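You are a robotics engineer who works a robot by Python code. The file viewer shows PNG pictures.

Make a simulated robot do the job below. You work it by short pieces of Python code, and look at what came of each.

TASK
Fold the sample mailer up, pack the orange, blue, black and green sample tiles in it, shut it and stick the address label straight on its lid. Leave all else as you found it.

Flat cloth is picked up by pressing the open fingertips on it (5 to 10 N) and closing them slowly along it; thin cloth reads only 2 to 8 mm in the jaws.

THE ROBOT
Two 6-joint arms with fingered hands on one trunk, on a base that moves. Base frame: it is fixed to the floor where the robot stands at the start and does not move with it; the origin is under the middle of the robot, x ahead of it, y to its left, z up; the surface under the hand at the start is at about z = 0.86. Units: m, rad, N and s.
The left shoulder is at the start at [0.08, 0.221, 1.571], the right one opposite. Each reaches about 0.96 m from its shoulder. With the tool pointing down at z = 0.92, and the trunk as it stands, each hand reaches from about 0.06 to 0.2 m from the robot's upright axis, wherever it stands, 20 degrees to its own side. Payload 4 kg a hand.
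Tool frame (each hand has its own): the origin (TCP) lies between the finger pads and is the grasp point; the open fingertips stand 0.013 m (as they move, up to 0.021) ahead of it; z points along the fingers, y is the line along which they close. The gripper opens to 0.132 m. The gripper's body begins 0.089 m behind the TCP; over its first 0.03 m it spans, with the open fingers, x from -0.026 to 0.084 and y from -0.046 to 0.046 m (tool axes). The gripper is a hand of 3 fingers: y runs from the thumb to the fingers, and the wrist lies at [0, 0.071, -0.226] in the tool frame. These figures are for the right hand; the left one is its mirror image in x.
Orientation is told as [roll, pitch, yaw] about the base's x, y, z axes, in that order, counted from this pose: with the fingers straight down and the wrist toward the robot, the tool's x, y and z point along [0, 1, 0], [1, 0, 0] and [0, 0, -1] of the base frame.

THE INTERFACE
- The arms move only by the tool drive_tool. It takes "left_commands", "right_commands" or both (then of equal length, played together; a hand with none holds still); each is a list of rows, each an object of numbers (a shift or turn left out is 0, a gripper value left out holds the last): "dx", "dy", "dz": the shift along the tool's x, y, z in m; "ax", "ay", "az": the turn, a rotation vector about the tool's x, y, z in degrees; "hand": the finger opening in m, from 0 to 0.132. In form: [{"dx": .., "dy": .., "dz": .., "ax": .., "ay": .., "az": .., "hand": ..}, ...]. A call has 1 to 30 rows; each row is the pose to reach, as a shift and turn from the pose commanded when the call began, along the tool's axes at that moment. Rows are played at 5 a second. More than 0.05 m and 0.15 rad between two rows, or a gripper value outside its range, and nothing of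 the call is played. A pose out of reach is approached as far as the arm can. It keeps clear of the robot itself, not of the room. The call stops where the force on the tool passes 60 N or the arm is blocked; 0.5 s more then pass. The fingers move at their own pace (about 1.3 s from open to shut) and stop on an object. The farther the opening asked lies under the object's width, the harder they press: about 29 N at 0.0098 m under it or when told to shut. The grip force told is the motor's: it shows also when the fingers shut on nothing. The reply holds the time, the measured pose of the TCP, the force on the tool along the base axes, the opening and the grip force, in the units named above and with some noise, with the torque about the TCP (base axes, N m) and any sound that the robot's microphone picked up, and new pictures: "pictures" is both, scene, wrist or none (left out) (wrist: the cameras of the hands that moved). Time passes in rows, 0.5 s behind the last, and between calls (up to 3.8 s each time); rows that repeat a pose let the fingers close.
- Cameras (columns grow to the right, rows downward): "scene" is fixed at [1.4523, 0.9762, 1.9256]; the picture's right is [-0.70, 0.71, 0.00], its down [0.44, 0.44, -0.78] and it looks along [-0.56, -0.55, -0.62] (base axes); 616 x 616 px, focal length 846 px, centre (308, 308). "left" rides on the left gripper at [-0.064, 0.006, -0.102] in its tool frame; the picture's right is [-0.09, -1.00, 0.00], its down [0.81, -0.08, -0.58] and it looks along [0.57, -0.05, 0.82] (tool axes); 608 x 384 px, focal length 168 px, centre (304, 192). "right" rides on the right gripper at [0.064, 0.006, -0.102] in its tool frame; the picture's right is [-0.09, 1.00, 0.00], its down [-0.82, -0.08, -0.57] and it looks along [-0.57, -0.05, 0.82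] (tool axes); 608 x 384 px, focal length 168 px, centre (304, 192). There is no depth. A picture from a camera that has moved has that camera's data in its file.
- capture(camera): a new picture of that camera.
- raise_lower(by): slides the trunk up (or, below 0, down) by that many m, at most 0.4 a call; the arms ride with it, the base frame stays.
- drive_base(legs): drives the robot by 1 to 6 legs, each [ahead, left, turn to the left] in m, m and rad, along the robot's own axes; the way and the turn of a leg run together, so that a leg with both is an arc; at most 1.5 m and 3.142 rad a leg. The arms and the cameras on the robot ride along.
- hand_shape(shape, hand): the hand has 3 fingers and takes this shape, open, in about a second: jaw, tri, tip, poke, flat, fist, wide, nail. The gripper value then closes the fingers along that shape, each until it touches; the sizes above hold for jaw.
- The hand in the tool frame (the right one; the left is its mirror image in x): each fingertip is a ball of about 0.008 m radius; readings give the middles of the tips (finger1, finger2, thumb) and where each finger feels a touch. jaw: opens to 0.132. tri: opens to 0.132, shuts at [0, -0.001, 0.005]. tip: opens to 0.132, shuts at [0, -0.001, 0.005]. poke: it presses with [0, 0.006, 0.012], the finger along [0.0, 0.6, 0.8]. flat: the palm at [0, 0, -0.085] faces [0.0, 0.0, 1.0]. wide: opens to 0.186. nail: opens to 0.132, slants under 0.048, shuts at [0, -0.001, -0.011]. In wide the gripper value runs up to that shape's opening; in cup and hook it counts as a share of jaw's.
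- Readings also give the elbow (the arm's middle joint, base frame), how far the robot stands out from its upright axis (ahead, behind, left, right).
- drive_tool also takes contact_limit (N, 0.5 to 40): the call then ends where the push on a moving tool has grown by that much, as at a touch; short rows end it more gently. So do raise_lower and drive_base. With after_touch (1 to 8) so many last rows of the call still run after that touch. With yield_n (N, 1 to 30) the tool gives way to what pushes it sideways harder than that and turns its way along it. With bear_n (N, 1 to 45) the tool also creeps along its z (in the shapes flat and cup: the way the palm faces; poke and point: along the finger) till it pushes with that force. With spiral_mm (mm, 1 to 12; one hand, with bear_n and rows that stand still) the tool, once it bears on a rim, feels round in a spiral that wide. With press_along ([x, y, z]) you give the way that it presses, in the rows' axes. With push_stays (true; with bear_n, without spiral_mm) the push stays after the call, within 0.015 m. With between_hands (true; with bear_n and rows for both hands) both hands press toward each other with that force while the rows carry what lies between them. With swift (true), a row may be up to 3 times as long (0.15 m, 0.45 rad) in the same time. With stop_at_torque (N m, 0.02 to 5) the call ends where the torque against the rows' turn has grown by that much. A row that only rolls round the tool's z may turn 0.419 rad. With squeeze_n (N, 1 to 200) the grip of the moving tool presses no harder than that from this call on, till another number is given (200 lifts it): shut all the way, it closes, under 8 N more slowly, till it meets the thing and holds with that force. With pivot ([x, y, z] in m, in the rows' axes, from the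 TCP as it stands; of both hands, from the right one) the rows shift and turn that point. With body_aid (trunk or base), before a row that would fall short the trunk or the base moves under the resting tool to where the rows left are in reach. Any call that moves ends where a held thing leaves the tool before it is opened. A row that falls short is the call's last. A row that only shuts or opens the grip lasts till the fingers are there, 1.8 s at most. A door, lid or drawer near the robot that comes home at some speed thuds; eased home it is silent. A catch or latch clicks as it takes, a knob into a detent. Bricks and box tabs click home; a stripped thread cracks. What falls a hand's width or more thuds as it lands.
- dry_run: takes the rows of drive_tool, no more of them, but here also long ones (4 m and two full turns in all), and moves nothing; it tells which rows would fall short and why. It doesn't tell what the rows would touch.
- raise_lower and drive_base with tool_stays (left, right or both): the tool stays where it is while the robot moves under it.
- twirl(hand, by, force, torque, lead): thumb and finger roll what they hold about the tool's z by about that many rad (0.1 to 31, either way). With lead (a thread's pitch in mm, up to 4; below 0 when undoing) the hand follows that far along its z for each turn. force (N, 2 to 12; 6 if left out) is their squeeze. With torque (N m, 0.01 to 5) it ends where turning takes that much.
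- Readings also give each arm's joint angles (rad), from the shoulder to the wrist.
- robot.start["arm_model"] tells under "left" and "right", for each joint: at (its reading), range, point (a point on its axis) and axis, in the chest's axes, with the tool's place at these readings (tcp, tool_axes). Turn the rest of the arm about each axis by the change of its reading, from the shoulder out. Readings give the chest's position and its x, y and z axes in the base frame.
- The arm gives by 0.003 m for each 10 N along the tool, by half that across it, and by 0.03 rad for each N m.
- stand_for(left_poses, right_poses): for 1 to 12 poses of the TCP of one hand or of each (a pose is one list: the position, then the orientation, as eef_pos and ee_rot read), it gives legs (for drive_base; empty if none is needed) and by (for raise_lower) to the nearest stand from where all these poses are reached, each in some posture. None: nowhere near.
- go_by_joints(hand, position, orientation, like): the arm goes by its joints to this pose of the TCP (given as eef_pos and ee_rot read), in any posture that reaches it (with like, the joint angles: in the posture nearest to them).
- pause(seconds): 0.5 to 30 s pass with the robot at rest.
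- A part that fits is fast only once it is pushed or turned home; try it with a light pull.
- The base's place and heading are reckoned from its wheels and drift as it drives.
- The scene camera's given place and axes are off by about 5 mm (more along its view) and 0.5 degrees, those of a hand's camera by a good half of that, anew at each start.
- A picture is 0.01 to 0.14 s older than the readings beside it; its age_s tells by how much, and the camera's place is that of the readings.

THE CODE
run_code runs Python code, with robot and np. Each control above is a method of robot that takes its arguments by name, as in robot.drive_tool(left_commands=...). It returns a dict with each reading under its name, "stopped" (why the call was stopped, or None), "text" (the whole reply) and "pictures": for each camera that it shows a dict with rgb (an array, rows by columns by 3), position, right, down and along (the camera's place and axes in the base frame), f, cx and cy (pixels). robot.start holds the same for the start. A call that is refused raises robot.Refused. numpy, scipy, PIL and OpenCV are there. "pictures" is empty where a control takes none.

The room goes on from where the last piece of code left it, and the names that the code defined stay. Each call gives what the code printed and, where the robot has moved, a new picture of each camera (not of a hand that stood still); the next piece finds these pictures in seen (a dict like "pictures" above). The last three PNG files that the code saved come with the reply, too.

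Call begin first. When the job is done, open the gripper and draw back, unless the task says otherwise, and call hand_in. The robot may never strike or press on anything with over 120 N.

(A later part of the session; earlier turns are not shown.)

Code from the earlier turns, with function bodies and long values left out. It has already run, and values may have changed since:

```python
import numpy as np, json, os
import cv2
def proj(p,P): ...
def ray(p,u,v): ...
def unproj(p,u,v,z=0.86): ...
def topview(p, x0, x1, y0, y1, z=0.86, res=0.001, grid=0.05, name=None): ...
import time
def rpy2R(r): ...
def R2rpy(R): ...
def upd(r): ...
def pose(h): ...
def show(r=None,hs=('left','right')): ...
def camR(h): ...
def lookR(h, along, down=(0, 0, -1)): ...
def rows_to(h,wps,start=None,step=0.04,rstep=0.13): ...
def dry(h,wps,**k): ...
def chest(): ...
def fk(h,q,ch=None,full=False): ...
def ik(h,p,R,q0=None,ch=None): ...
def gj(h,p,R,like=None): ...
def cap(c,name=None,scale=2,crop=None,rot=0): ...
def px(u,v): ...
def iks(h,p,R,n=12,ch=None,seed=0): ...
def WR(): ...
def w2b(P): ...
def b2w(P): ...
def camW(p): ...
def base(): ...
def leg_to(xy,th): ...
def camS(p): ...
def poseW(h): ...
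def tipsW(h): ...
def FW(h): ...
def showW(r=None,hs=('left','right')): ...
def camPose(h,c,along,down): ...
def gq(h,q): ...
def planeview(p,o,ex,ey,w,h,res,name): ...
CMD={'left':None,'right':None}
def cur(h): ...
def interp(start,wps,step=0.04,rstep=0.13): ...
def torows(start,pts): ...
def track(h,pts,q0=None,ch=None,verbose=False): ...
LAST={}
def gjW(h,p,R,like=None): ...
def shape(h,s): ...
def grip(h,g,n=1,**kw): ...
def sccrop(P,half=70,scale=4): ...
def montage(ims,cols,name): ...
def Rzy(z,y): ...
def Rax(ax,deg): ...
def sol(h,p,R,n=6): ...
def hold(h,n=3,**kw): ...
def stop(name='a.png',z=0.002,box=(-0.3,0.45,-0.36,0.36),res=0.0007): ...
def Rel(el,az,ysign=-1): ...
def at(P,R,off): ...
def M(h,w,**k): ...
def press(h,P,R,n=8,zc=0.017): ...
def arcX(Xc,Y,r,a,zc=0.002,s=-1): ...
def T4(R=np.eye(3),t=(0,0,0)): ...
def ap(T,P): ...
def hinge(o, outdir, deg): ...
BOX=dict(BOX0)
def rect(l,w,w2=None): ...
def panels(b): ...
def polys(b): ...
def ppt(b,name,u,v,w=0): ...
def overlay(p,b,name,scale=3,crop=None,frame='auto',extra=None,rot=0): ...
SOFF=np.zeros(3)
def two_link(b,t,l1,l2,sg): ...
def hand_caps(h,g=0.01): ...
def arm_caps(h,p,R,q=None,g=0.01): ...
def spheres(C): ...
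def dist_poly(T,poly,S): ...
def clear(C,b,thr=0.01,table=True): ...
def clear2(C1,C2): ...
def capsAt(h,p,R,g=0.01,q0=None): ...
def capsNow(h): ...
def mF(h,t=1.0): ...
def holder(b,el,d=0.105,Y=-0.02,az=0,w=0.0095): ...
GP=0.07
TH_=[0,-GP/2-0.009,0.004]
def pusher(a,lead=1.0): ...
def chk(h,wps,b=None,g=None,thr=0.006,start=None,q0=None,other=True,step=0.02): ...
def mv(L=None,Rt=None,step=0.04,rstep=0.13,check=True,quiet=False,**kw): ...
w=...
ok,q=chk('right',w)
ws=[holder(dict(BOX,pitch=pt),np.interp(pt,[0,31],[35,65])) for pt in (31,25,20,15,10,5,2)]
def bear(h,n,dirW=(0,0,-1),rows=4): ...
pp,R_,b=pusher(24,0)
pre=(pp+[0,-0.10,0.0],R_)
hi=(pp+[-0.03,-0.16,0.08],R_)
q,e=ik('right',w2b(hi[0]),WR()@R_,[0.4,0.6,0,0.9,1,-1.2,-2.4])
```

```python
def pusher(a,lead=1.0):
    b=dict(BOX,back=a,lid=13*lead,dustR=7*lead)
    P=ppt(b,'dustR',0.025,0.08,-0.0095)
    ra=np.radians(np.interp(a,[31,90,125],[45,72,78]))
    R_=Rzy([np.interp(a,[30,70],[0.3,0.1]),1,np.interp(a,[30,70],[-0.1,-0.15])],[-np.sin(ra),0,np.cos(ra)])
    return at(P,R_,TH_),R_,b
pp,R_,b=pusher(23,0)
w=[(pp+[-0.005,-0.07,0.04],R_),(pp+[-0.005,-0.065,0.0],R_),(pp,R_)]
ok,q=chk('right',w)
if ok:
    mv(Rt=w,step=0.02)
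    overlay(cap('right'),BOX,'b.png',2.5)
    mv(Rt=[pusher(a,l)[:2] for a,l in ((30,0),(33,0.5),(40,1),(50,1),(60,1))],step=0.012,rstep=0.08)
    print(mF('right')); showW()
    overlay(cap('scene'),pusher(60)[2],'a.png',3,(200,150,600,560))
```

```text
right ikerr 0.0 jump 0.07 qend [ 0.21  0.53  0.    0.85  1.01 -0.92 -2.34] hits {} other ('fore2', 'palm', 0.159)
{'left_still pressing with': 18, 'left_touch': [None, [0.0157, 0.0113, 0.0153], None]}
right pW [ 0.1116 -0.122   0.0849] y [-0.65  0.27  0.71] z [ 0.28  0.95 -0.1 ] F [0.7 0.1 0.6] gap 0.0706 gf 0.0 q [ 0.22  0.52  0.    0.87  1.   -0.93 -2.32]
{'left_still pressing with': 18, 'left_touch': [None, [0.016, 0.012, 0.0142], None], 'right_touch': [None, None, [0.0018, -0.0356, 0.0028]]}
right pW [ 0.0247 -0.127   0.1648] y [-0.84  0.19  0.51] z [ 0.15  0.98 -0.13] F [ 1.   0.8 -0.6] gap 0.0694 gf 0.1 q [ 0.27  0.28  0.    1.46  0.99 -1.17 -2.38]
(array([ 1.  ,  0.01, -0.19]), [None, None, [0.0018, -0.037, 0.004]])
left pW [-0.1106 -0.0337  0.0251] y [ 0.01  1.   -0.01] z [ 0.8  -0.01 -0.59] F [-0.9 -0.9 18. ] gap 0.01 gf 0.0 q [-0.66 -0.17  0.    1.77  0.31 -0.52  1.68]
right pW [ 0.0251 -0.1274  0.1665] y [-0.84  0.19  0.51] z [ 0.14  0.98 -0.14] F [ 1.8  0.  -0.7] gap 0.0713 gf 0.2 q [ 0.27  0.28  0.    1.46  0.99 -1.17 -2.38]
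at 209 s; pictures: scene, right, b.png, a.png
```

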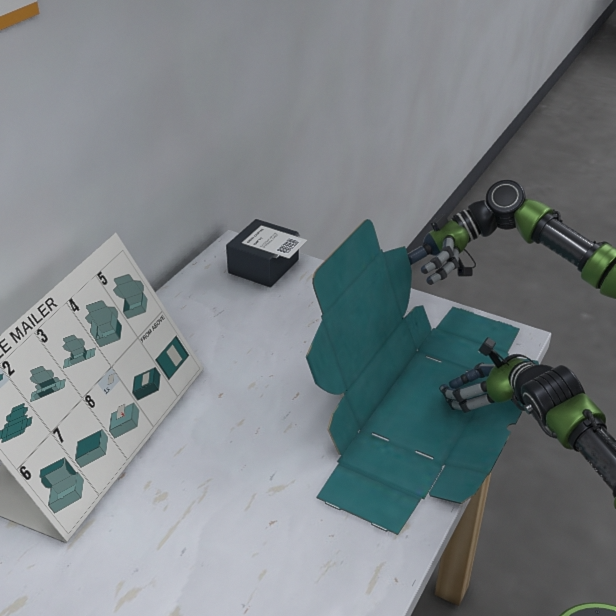

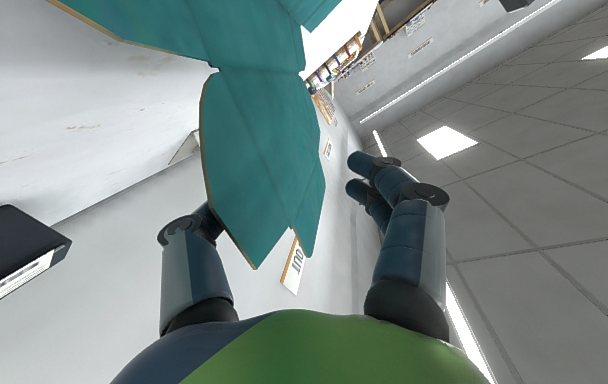

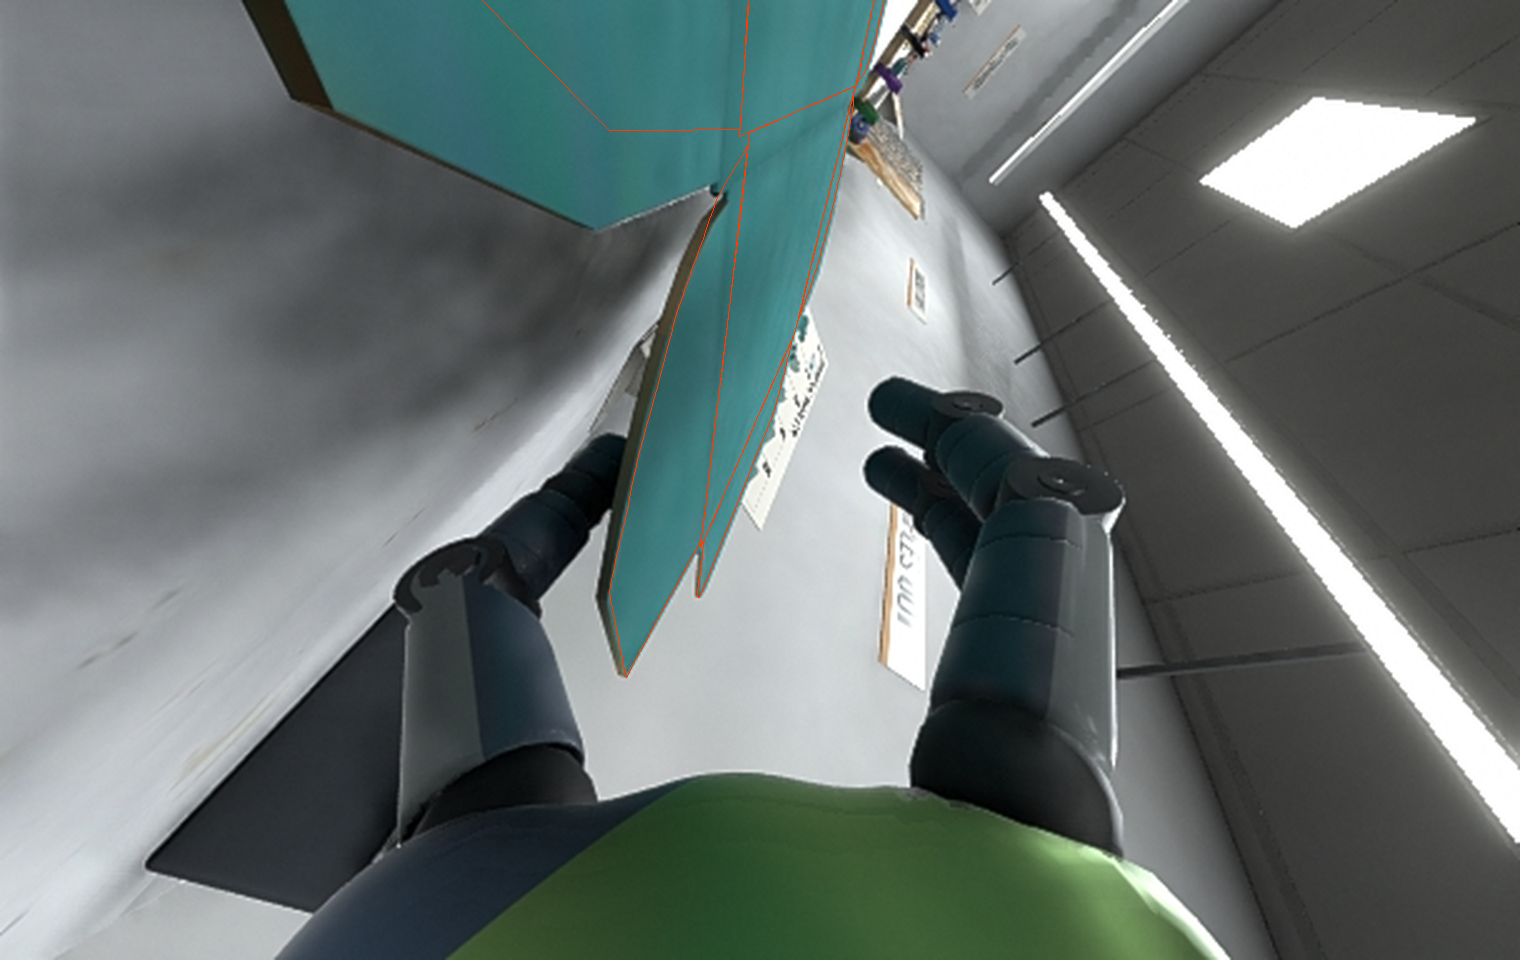

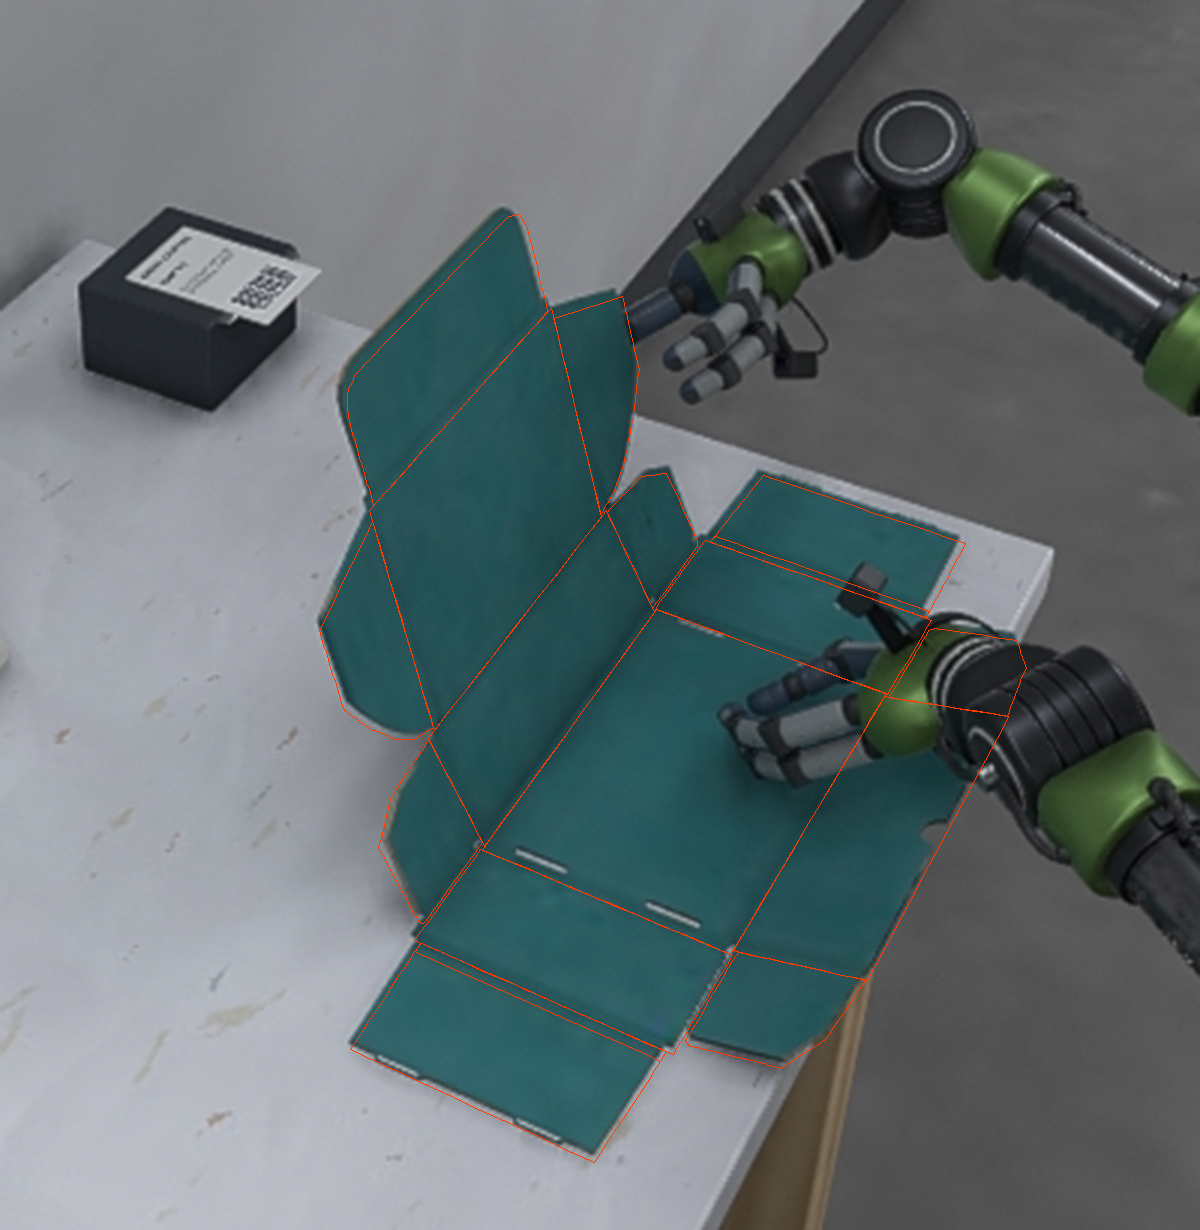

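```python
mv(Rt=[pusher(a)[:2] for a in (70,80,90,100,108)],step=0.012,rstep=0.08)
print(mF('right'))
overlay(cap('scene'),pusher(108)[2],'a.png',3,(200,150,600,560))
mv(Rt=[pusher(a,l)[:2] for a,l in ((100,0.7),(90,0.3),(80,0),(70,0))],step=0.012,rstep=0.08)
BOX.update(back=84,lid=0)
overlay(cap('scene'),BOX,'b.png',3,(200,150,600,560))
overlay(cap('right'),BOX,'c.png',2.5)
```

```text
{'left_still pressing with': 18, 'left_touch': [None, [0.0158, 0.0126, 0.0149], None], 'right_touch': [None, None, [0.005, -0.0378, 0.0041]]}
right pW [-0.1095 -0.1295  0.1567] y [-0.96  0.13  0.24] z [ 0.1   0.98 -0.15] F [ 1.2 -0.3  0.6] gap 0.0696 gf 0.0 q [ 0.39 -0.05  0.    1.79  1.21 -1.21 -2.75]
(array([ 0.79, -0.06,  0.78]), [None, None, [0.0057, -0.0377, 0.0035]])
{'left_still pressing with': 18, 'left_touch': [None, [0.0162, 0.0113, 0.0137], None]}
right pW [ 0.0188 -0.1276  0.1651] y [-0.88  0.15  0.44] z [ 0.1   0.98 -0.15] F [-0.1  0.3  0.7] gap 0.0699 gf 0.0 q [ 0.28  0.29  0.    1.44  1.05 -1.18 -2.5 ]
at 217 s; pictures: scene, right, a.png, b.png, c.png
```

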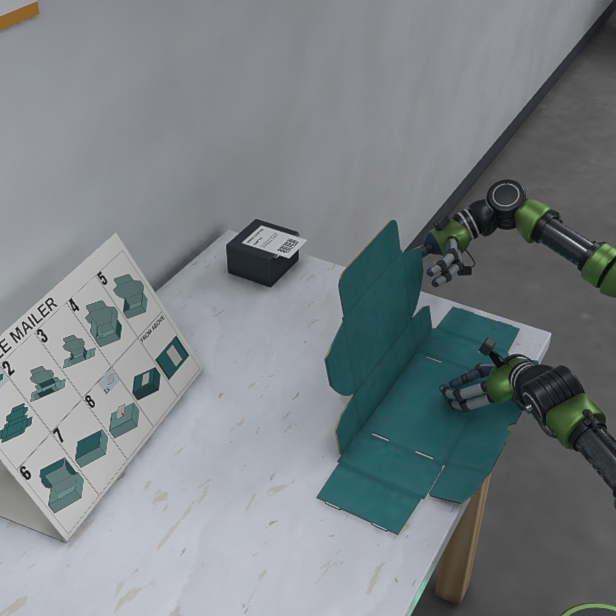

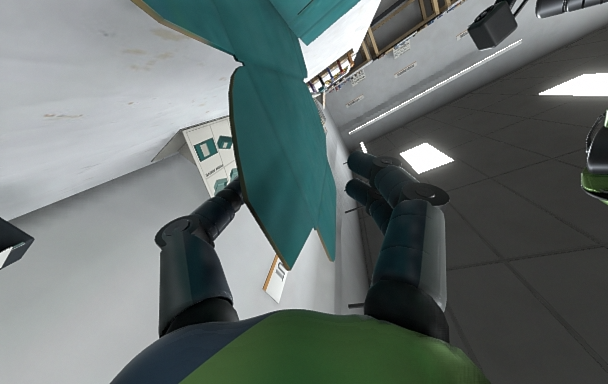

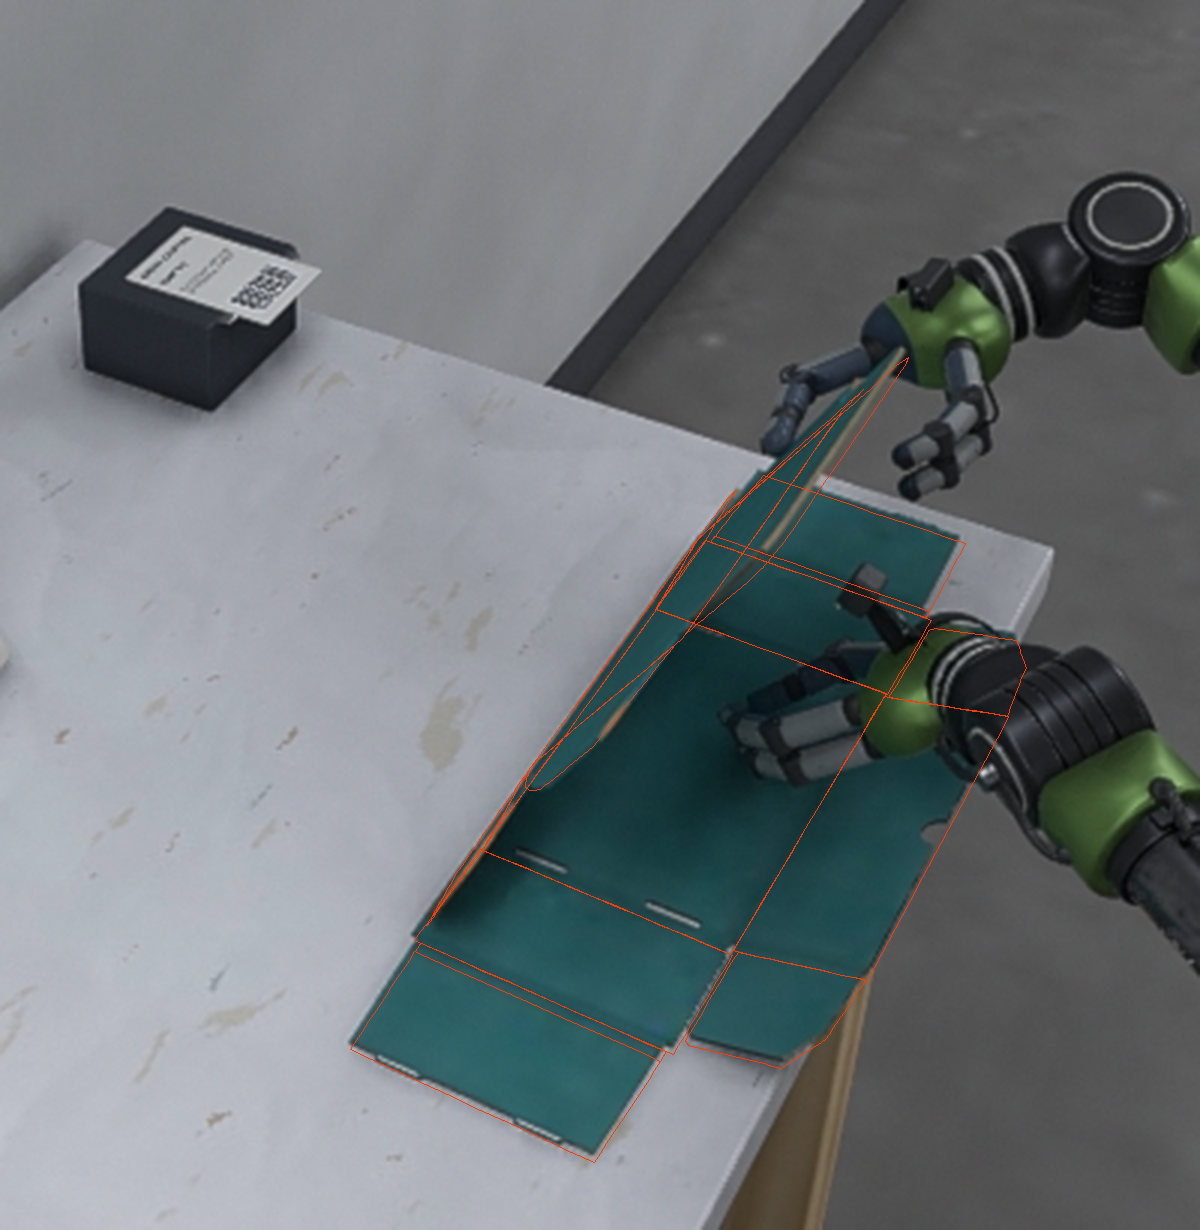

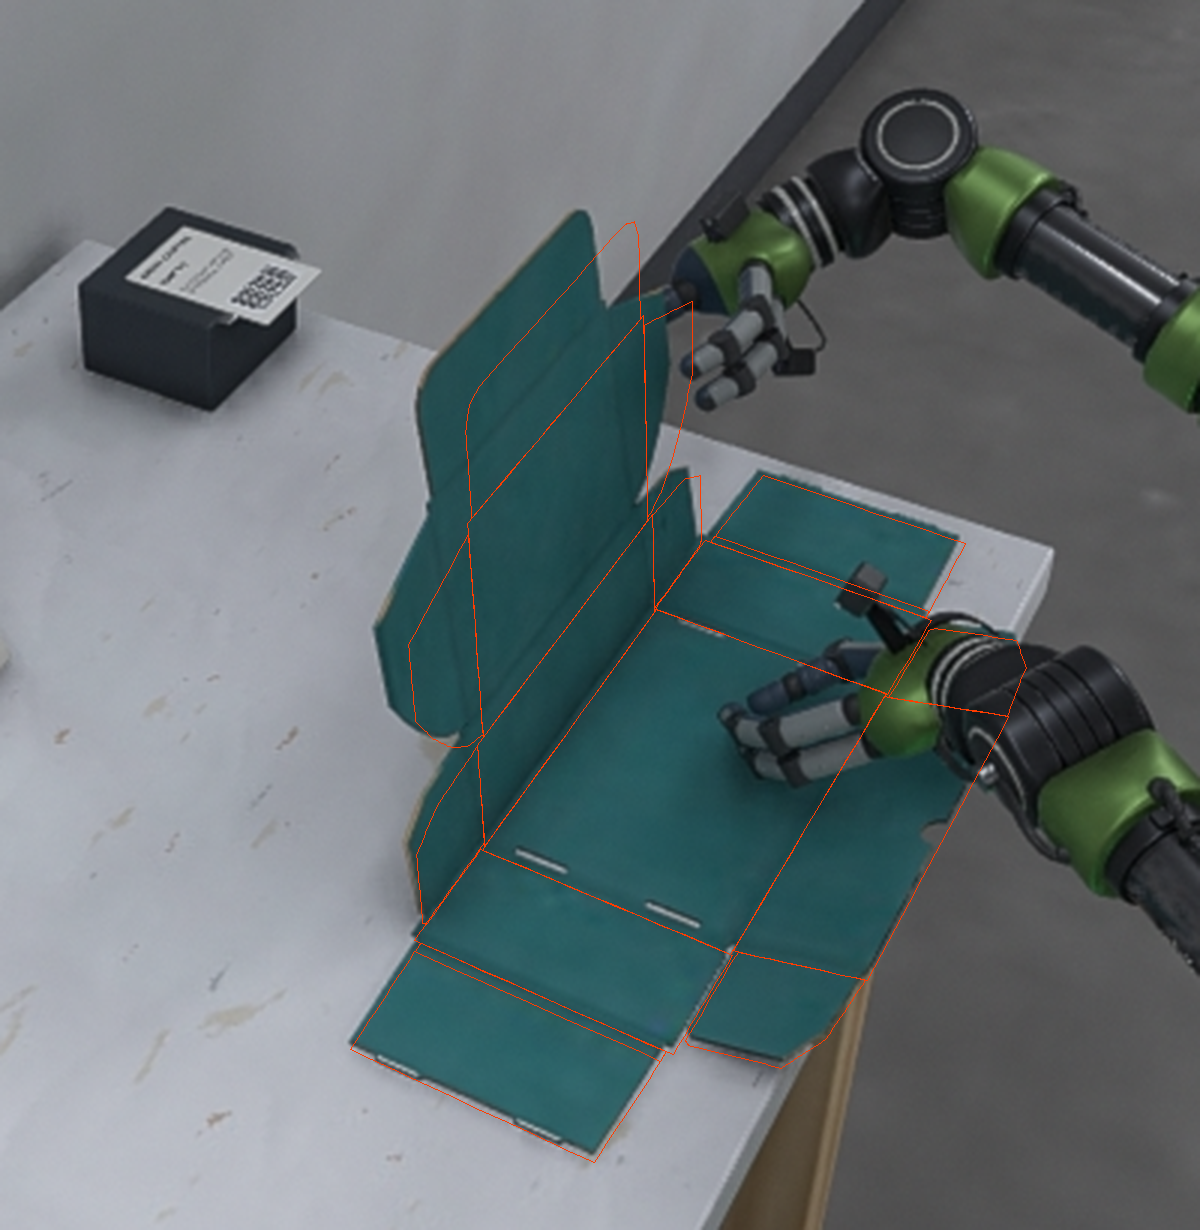

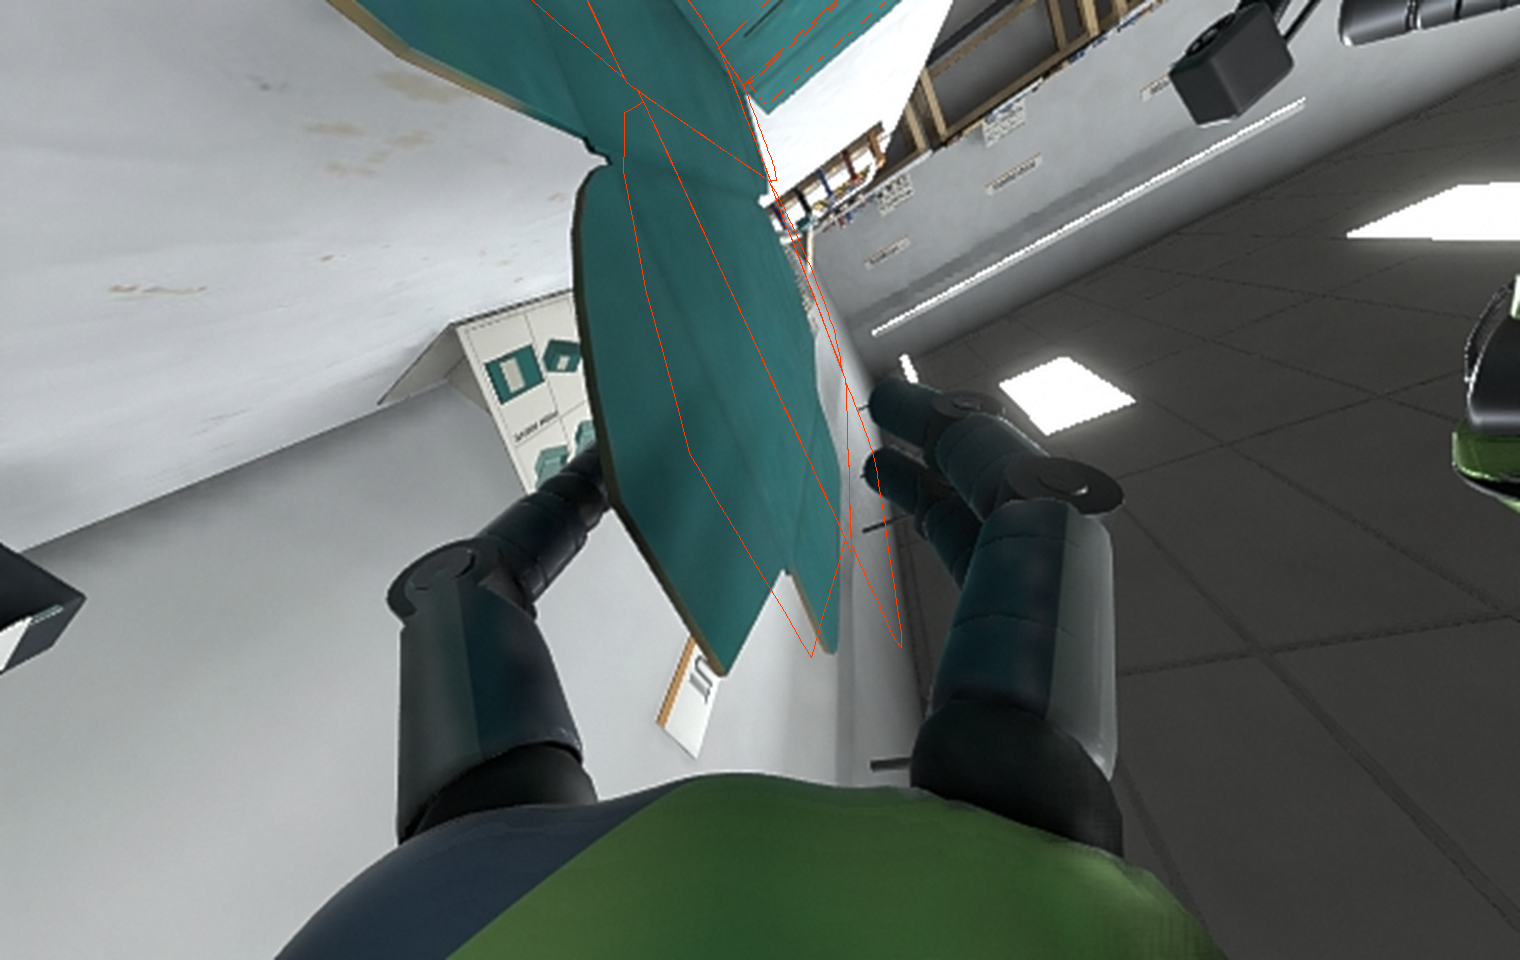

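```python
from scipy.optimize import minimize
def camX(p):
    c=camS(p) if p['f']>500 else camW(p)
    if p['f']>500: c['position']=c['position']+SOFF
    return c
def clipnear(Q,c,zn=0.012):
    d=(Q-c['position'])@c['along']-zn; out=[]
    for i in range(len(Q)):
        j=(i+1)%len(Q)
        if d[i]>=0: out.append(Q[i])
        if d[i]*d[j]<0: out.append(Q[i]+(Q[j]-Q[i])*d[i]/(d[i]-d[j]))
    return np.array(out)
def rmask(c,b,SS=2):
    H,Wd=c['rgb'].shape[:2]; m=np.zeros((H*SS,Wd*SS),np.uint8)
    for k,Q in polys(b).items():
        Q=clipnear(Q,c)
        if len(Q)<3: continue
        uv=np.clip(proj(c,Q)*SS-0.5,-20000,20000)
        cv2.fillPoly(m,[np.round(uv*16).astype(np.int32)],255,cv2.LINE_AA,4)
    return cv2.resize(m,(Wd,H),interpolation=cv2.INTER_AREA).astype(np.float32)/255
def teal(rgb):
    f=rgb.astype(np.float32); R_,G,B=f[...,0],f[...,1],f[...,2]
    s=(np.minimum(G,B+8)-R_)/(G+12)
    return np.clip((s-0.10)/0.16,0,1)*(np.abs(G-B)<0.25*G+6)
def occl(c,grow=0.008):
    H,Wd=c['rgb'].shape[:2]; m=np.zeros((H,Wd),np.uint8)
    for h in ('left','right'):
        S,nm=spheres(capsNow(h))
        for s_,n in zip(S,nm):
            v=s_[:3]-c['position']; z=v@c['along']; r=s_[3]+grow*(1 if n[0] in 'ft' and n not in('fore','fore2','flange') else 1.6)
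            if np.linalg.norm(v)<r*1.05 or z<0.01: continue
            u=proj(c,s_[:3])
            if np.abs(u).max()<3000: cv2.circle(m,(int(u[0]),int(u[1])),int(c['f']*r/z*np.linalg.norm(v)/z**1*1.0 if False else c['f']*r/z*1.05),1,-1)
    if c['f']<500: m[300:,:]=1
    return m
def view(cam):
    p=cap(cam); c=camX(p); return dict(p=p,c=c,obs=teal(p['rgb']),ok=1-occl(c,0.008 if cam=='scene' else 0.005))
SC=dict(x=0.004,y=0.004,z=0.003,yaw=1.5)
def fit(views,keys,b=None,rounds=(3,1.5,0.7,0.3,0.15),show=True,free_soff=False):
    b=dict(b or BOX); rois=[cv2.dilate((rmask(v['c'],b)>0.5).astype(np.uint8),np.ones((41,41),np.uint8))*v['ok'] for v in views]
    def cost(b): return sum(((rmask(v['c'],b)-v['obs'])**2*r).sum()*v.get('w',1.0) for v,r in zip(views,rois))
    c0=cost(b); cs=c0
    for s_ in rounds:
        for it in range(12):
            imp=False
            for k in keys:
                ks=k if isinstance(k,dict) else {k:1}
                for sg in(1,-1):
                    b2=dict(b)
                    for kk,w_ in ks.items(): b2[kk]+=sg*s_*SC.get(kk,2.0)*w_
                    c1=cost(b2)
                    if c1<c0-1e-3: b,c0,imp=b2,c1,True; break
            if not imp: break
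    if show: print('cost',round(float(cs)),'->',round(float(c0)),{k:round(b[k],4 if k in 'xyz' else 1) for k in keys if isinstance(k,str)})
    return b
vs=view('scene'); vr=view('right'); vl=view('left')
t=time.time()
bs=fit([vs],['x','y','yaw','back','lid',{'back':1,'lid':-1.5},'front','dustR'])
bl=fit([vl],['x','y','z','yaw','back'],dict(BOX,back=79))
br=fit([vr],['x','z','back','lid',{'back':1,'lid':-1.5},'dustR'],dict(BOX,back=79))
print(time.time()-t)
overlay(vs['p'],bs,'a.png',3,(200,150,600,560)); overlay(vl['p'],bl,'b.png',2.5); overlay(vr['p'],br,'c.png',2.5)
```

```text
cost 4207 -> 338 {'x': -0.0776, 'y': -0.0018, 'yaw': 0.7, 'back': 79.9, 'lid': -1.3, 'front': 12.7, 'dustR': 1.6}
cost 2881 -> 959 {'x': -0.0794, 'y': 0.0014, 'z': 0.0014, 'yaw': 0.4, 'back': 81.7}
cost 4003 -> 731 {'x': -0.071, 'z': 0.0042, 'back': 82.0, 'lid': -2.9, 'dustR': 2.0}
1.2279391288757324
at 217 s; pictures: a.png, b.png, c.png
```

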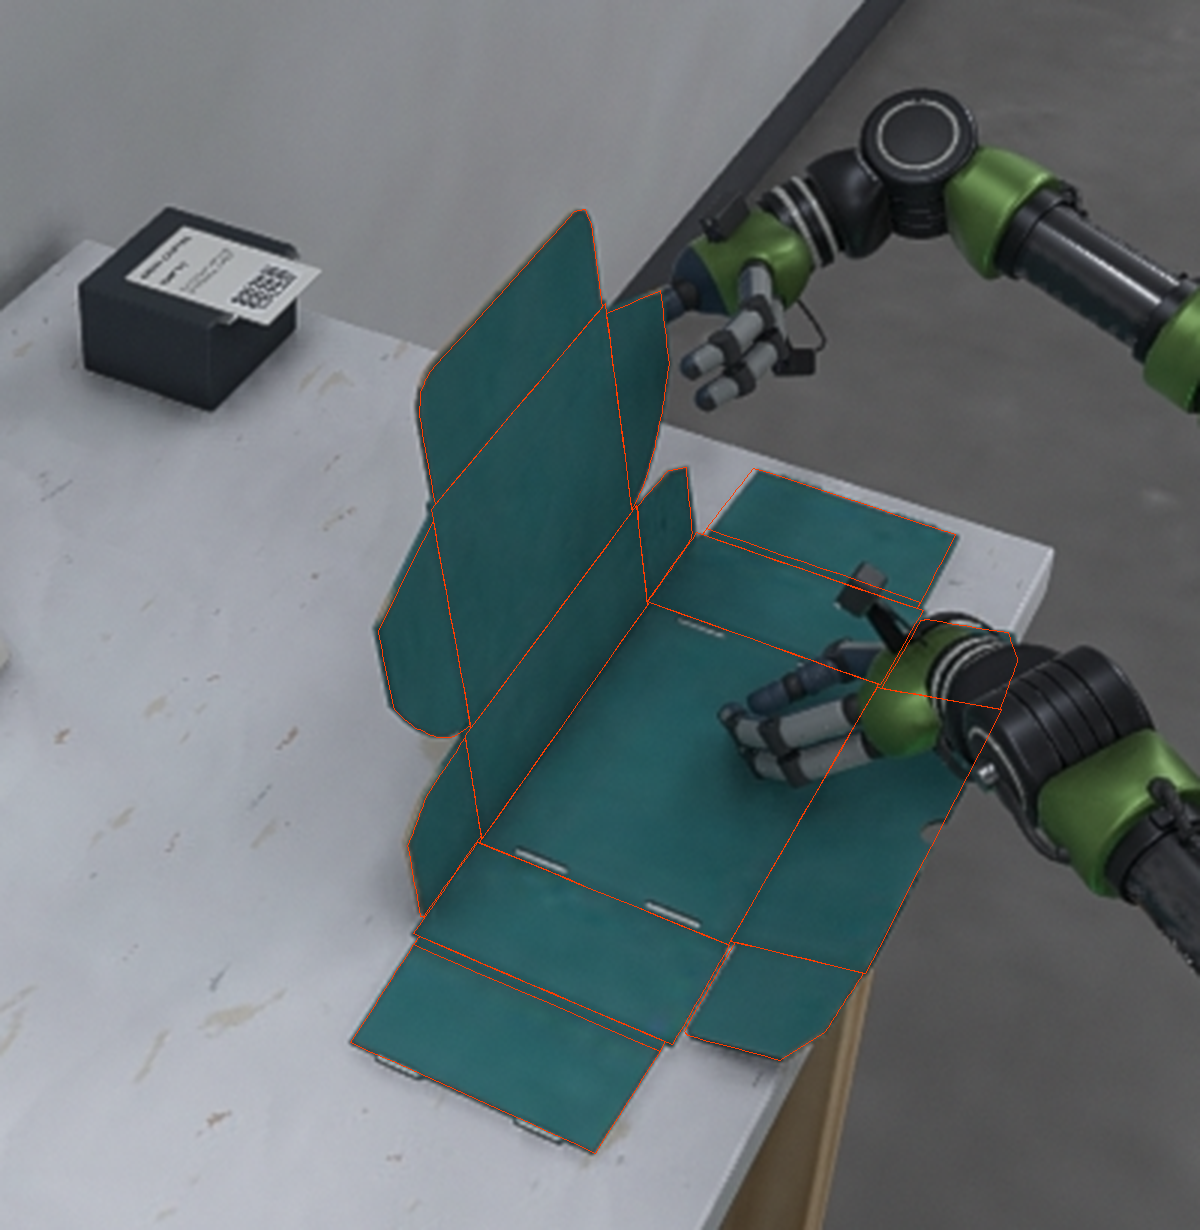

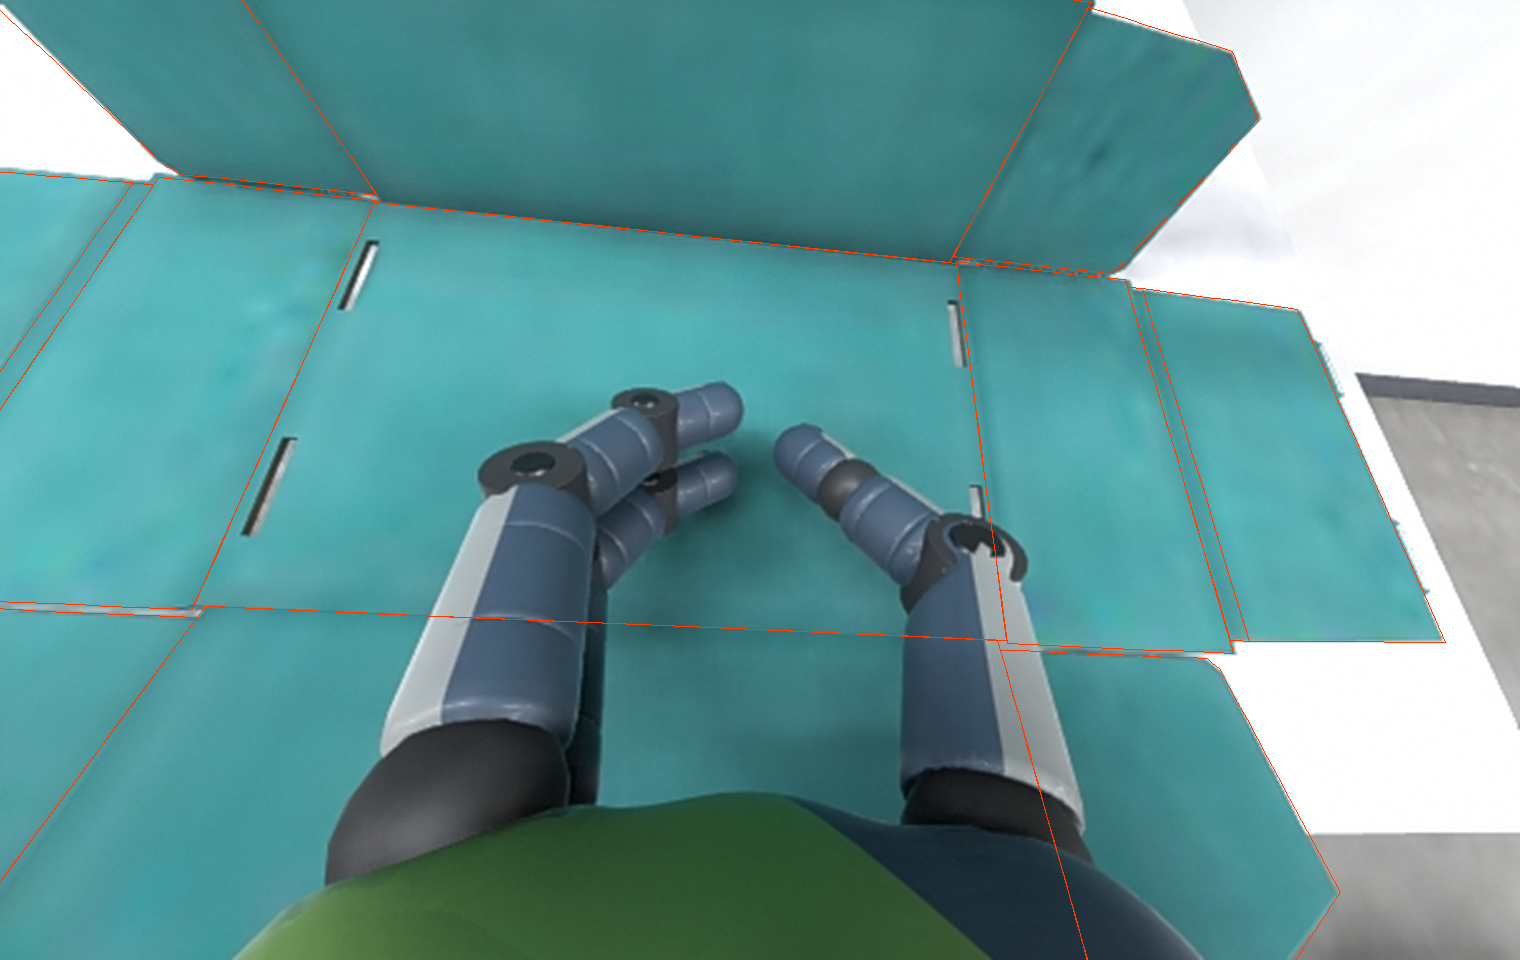

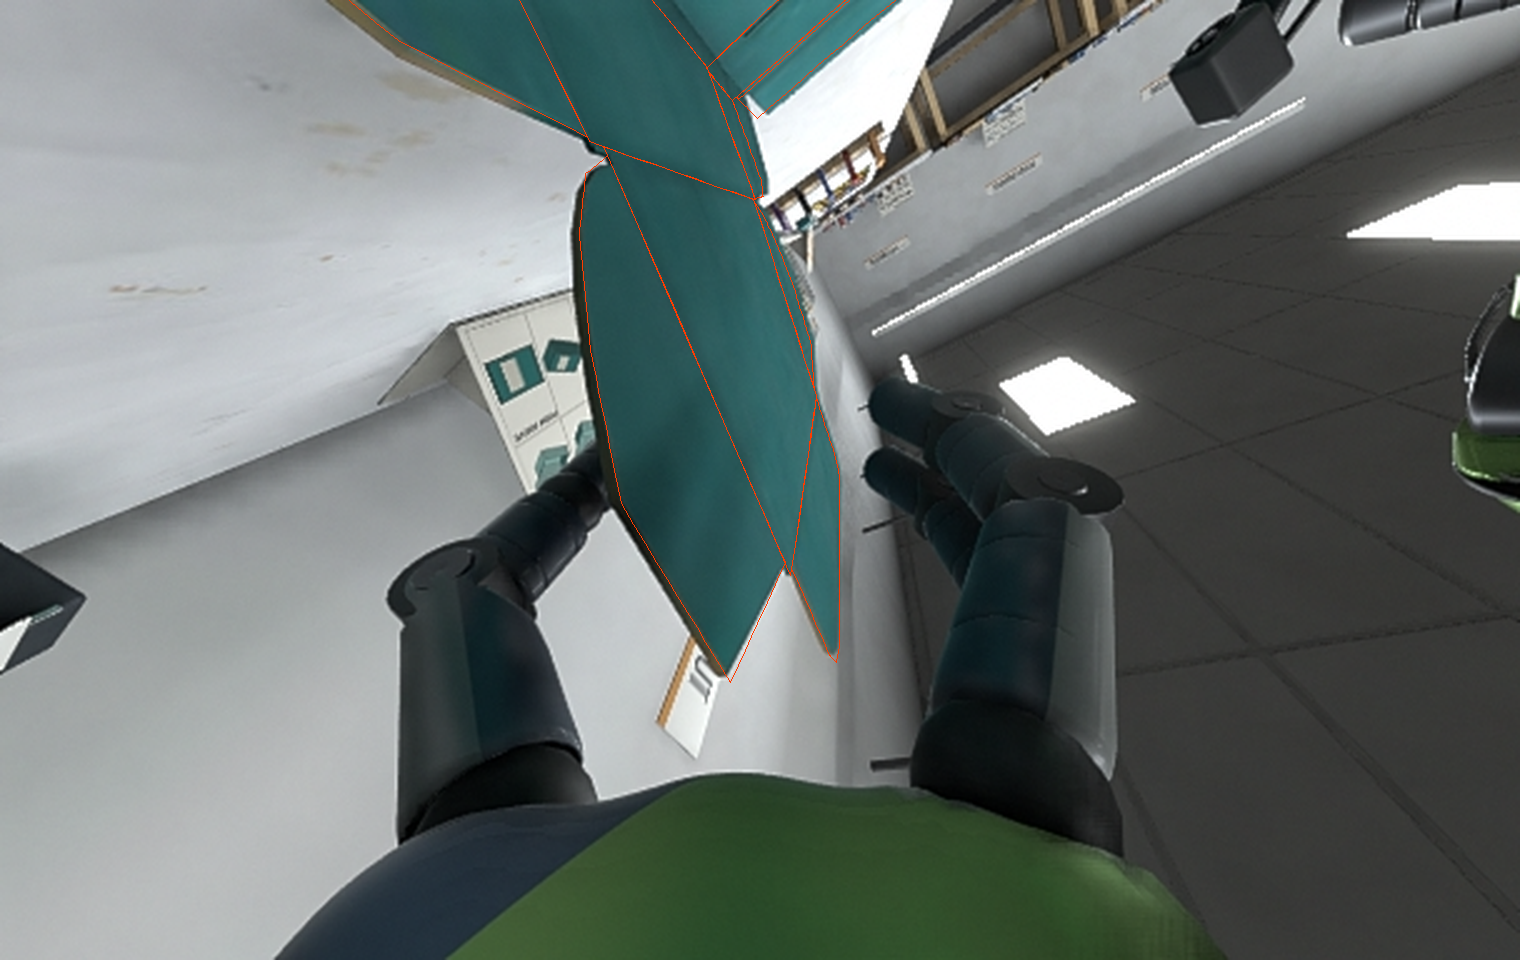

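```python
mv(Rt=[pusher(a,l)[:2] for a,l in ((80,0),(90,0.4),(100,0.8),(108,1),(113,1),(118,1))],step=0.012,rstep=0.08)
print(mF('right'), mF('left'))
overlay(cap('scene'),pusher(118)[2],'a.png',3,(200,150,600,560))
mv(Rt=[pusher(a,l)[:2] for a,l in ((108,0.7),(100,0.3),(90,0),(80,0))],step=0.012,rstep=0.08)
vs=view('scene'); vl=view('left')
bs=fit([vs],['x','y','yaw','back','lid',{'back':1,'lid':-1.5},'front','dustR'],dict(bs,back=89))
bl=fit([vl],['x','y','z','yaw','back'],dict(bl,back=89))
overlay(vs['p'],bs,'b.png',3,(200,150,600,560))
```

```text
{'left_still pressing with': 18, 'left_touch': [None, [0.0159, 0.0121, 0.0138], None], 'right_touch': [None, None, [0.0062, -0.0392, 0.0043]]}
right pW [-0.1348 -0.1298  0.1444] y [-0.97  0.13  0.21] z [ 0.1   0.98 -0.15] F [ 0.5 -0.   0. ] gap 0.0707 gf 0.1 q [ 0.42 -0.11  0.    1.81  1.25 -1.22 -2.83]
(array([ 1.07, -0.18,  0.2 ]), [None, None, [0.0065, -0.0389, 0.0035]]) (array([-0.35, -0.22, 17.47]), [None, [0.0161, 0.0121, 0.0144], None])
{'left_still pressing with': 18, 'left_touch': [None, [0.0159, 0.0107, 0.0141], None]}
right pW [-0.0106 -0.129   0.1702] y [-0.92  0.15  0.37] z [ 0.1   0.98 -0.15] F [-0.5 -0.4 -1.1] gap 0.0714 gf 0.0 q [ 0.3   0.21  0.    1.55  1.09 -1.18 -2.56]
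cost 3720 -> 360 {'x': -0.0776, 'y': -0.0018, 'yaw': 0.7, 'back': 94.4, 'lid': 0.7, 'front': 12.7, 'dustR': 2.2}
cost 2173 -> 925 {'x': -0.0794, 'y': 0.0002, 'z': 0.0014, 'yaw': 0.4, 'back': 96.4}
at 226 s; pictures: scene, right, a.png, b.png
```

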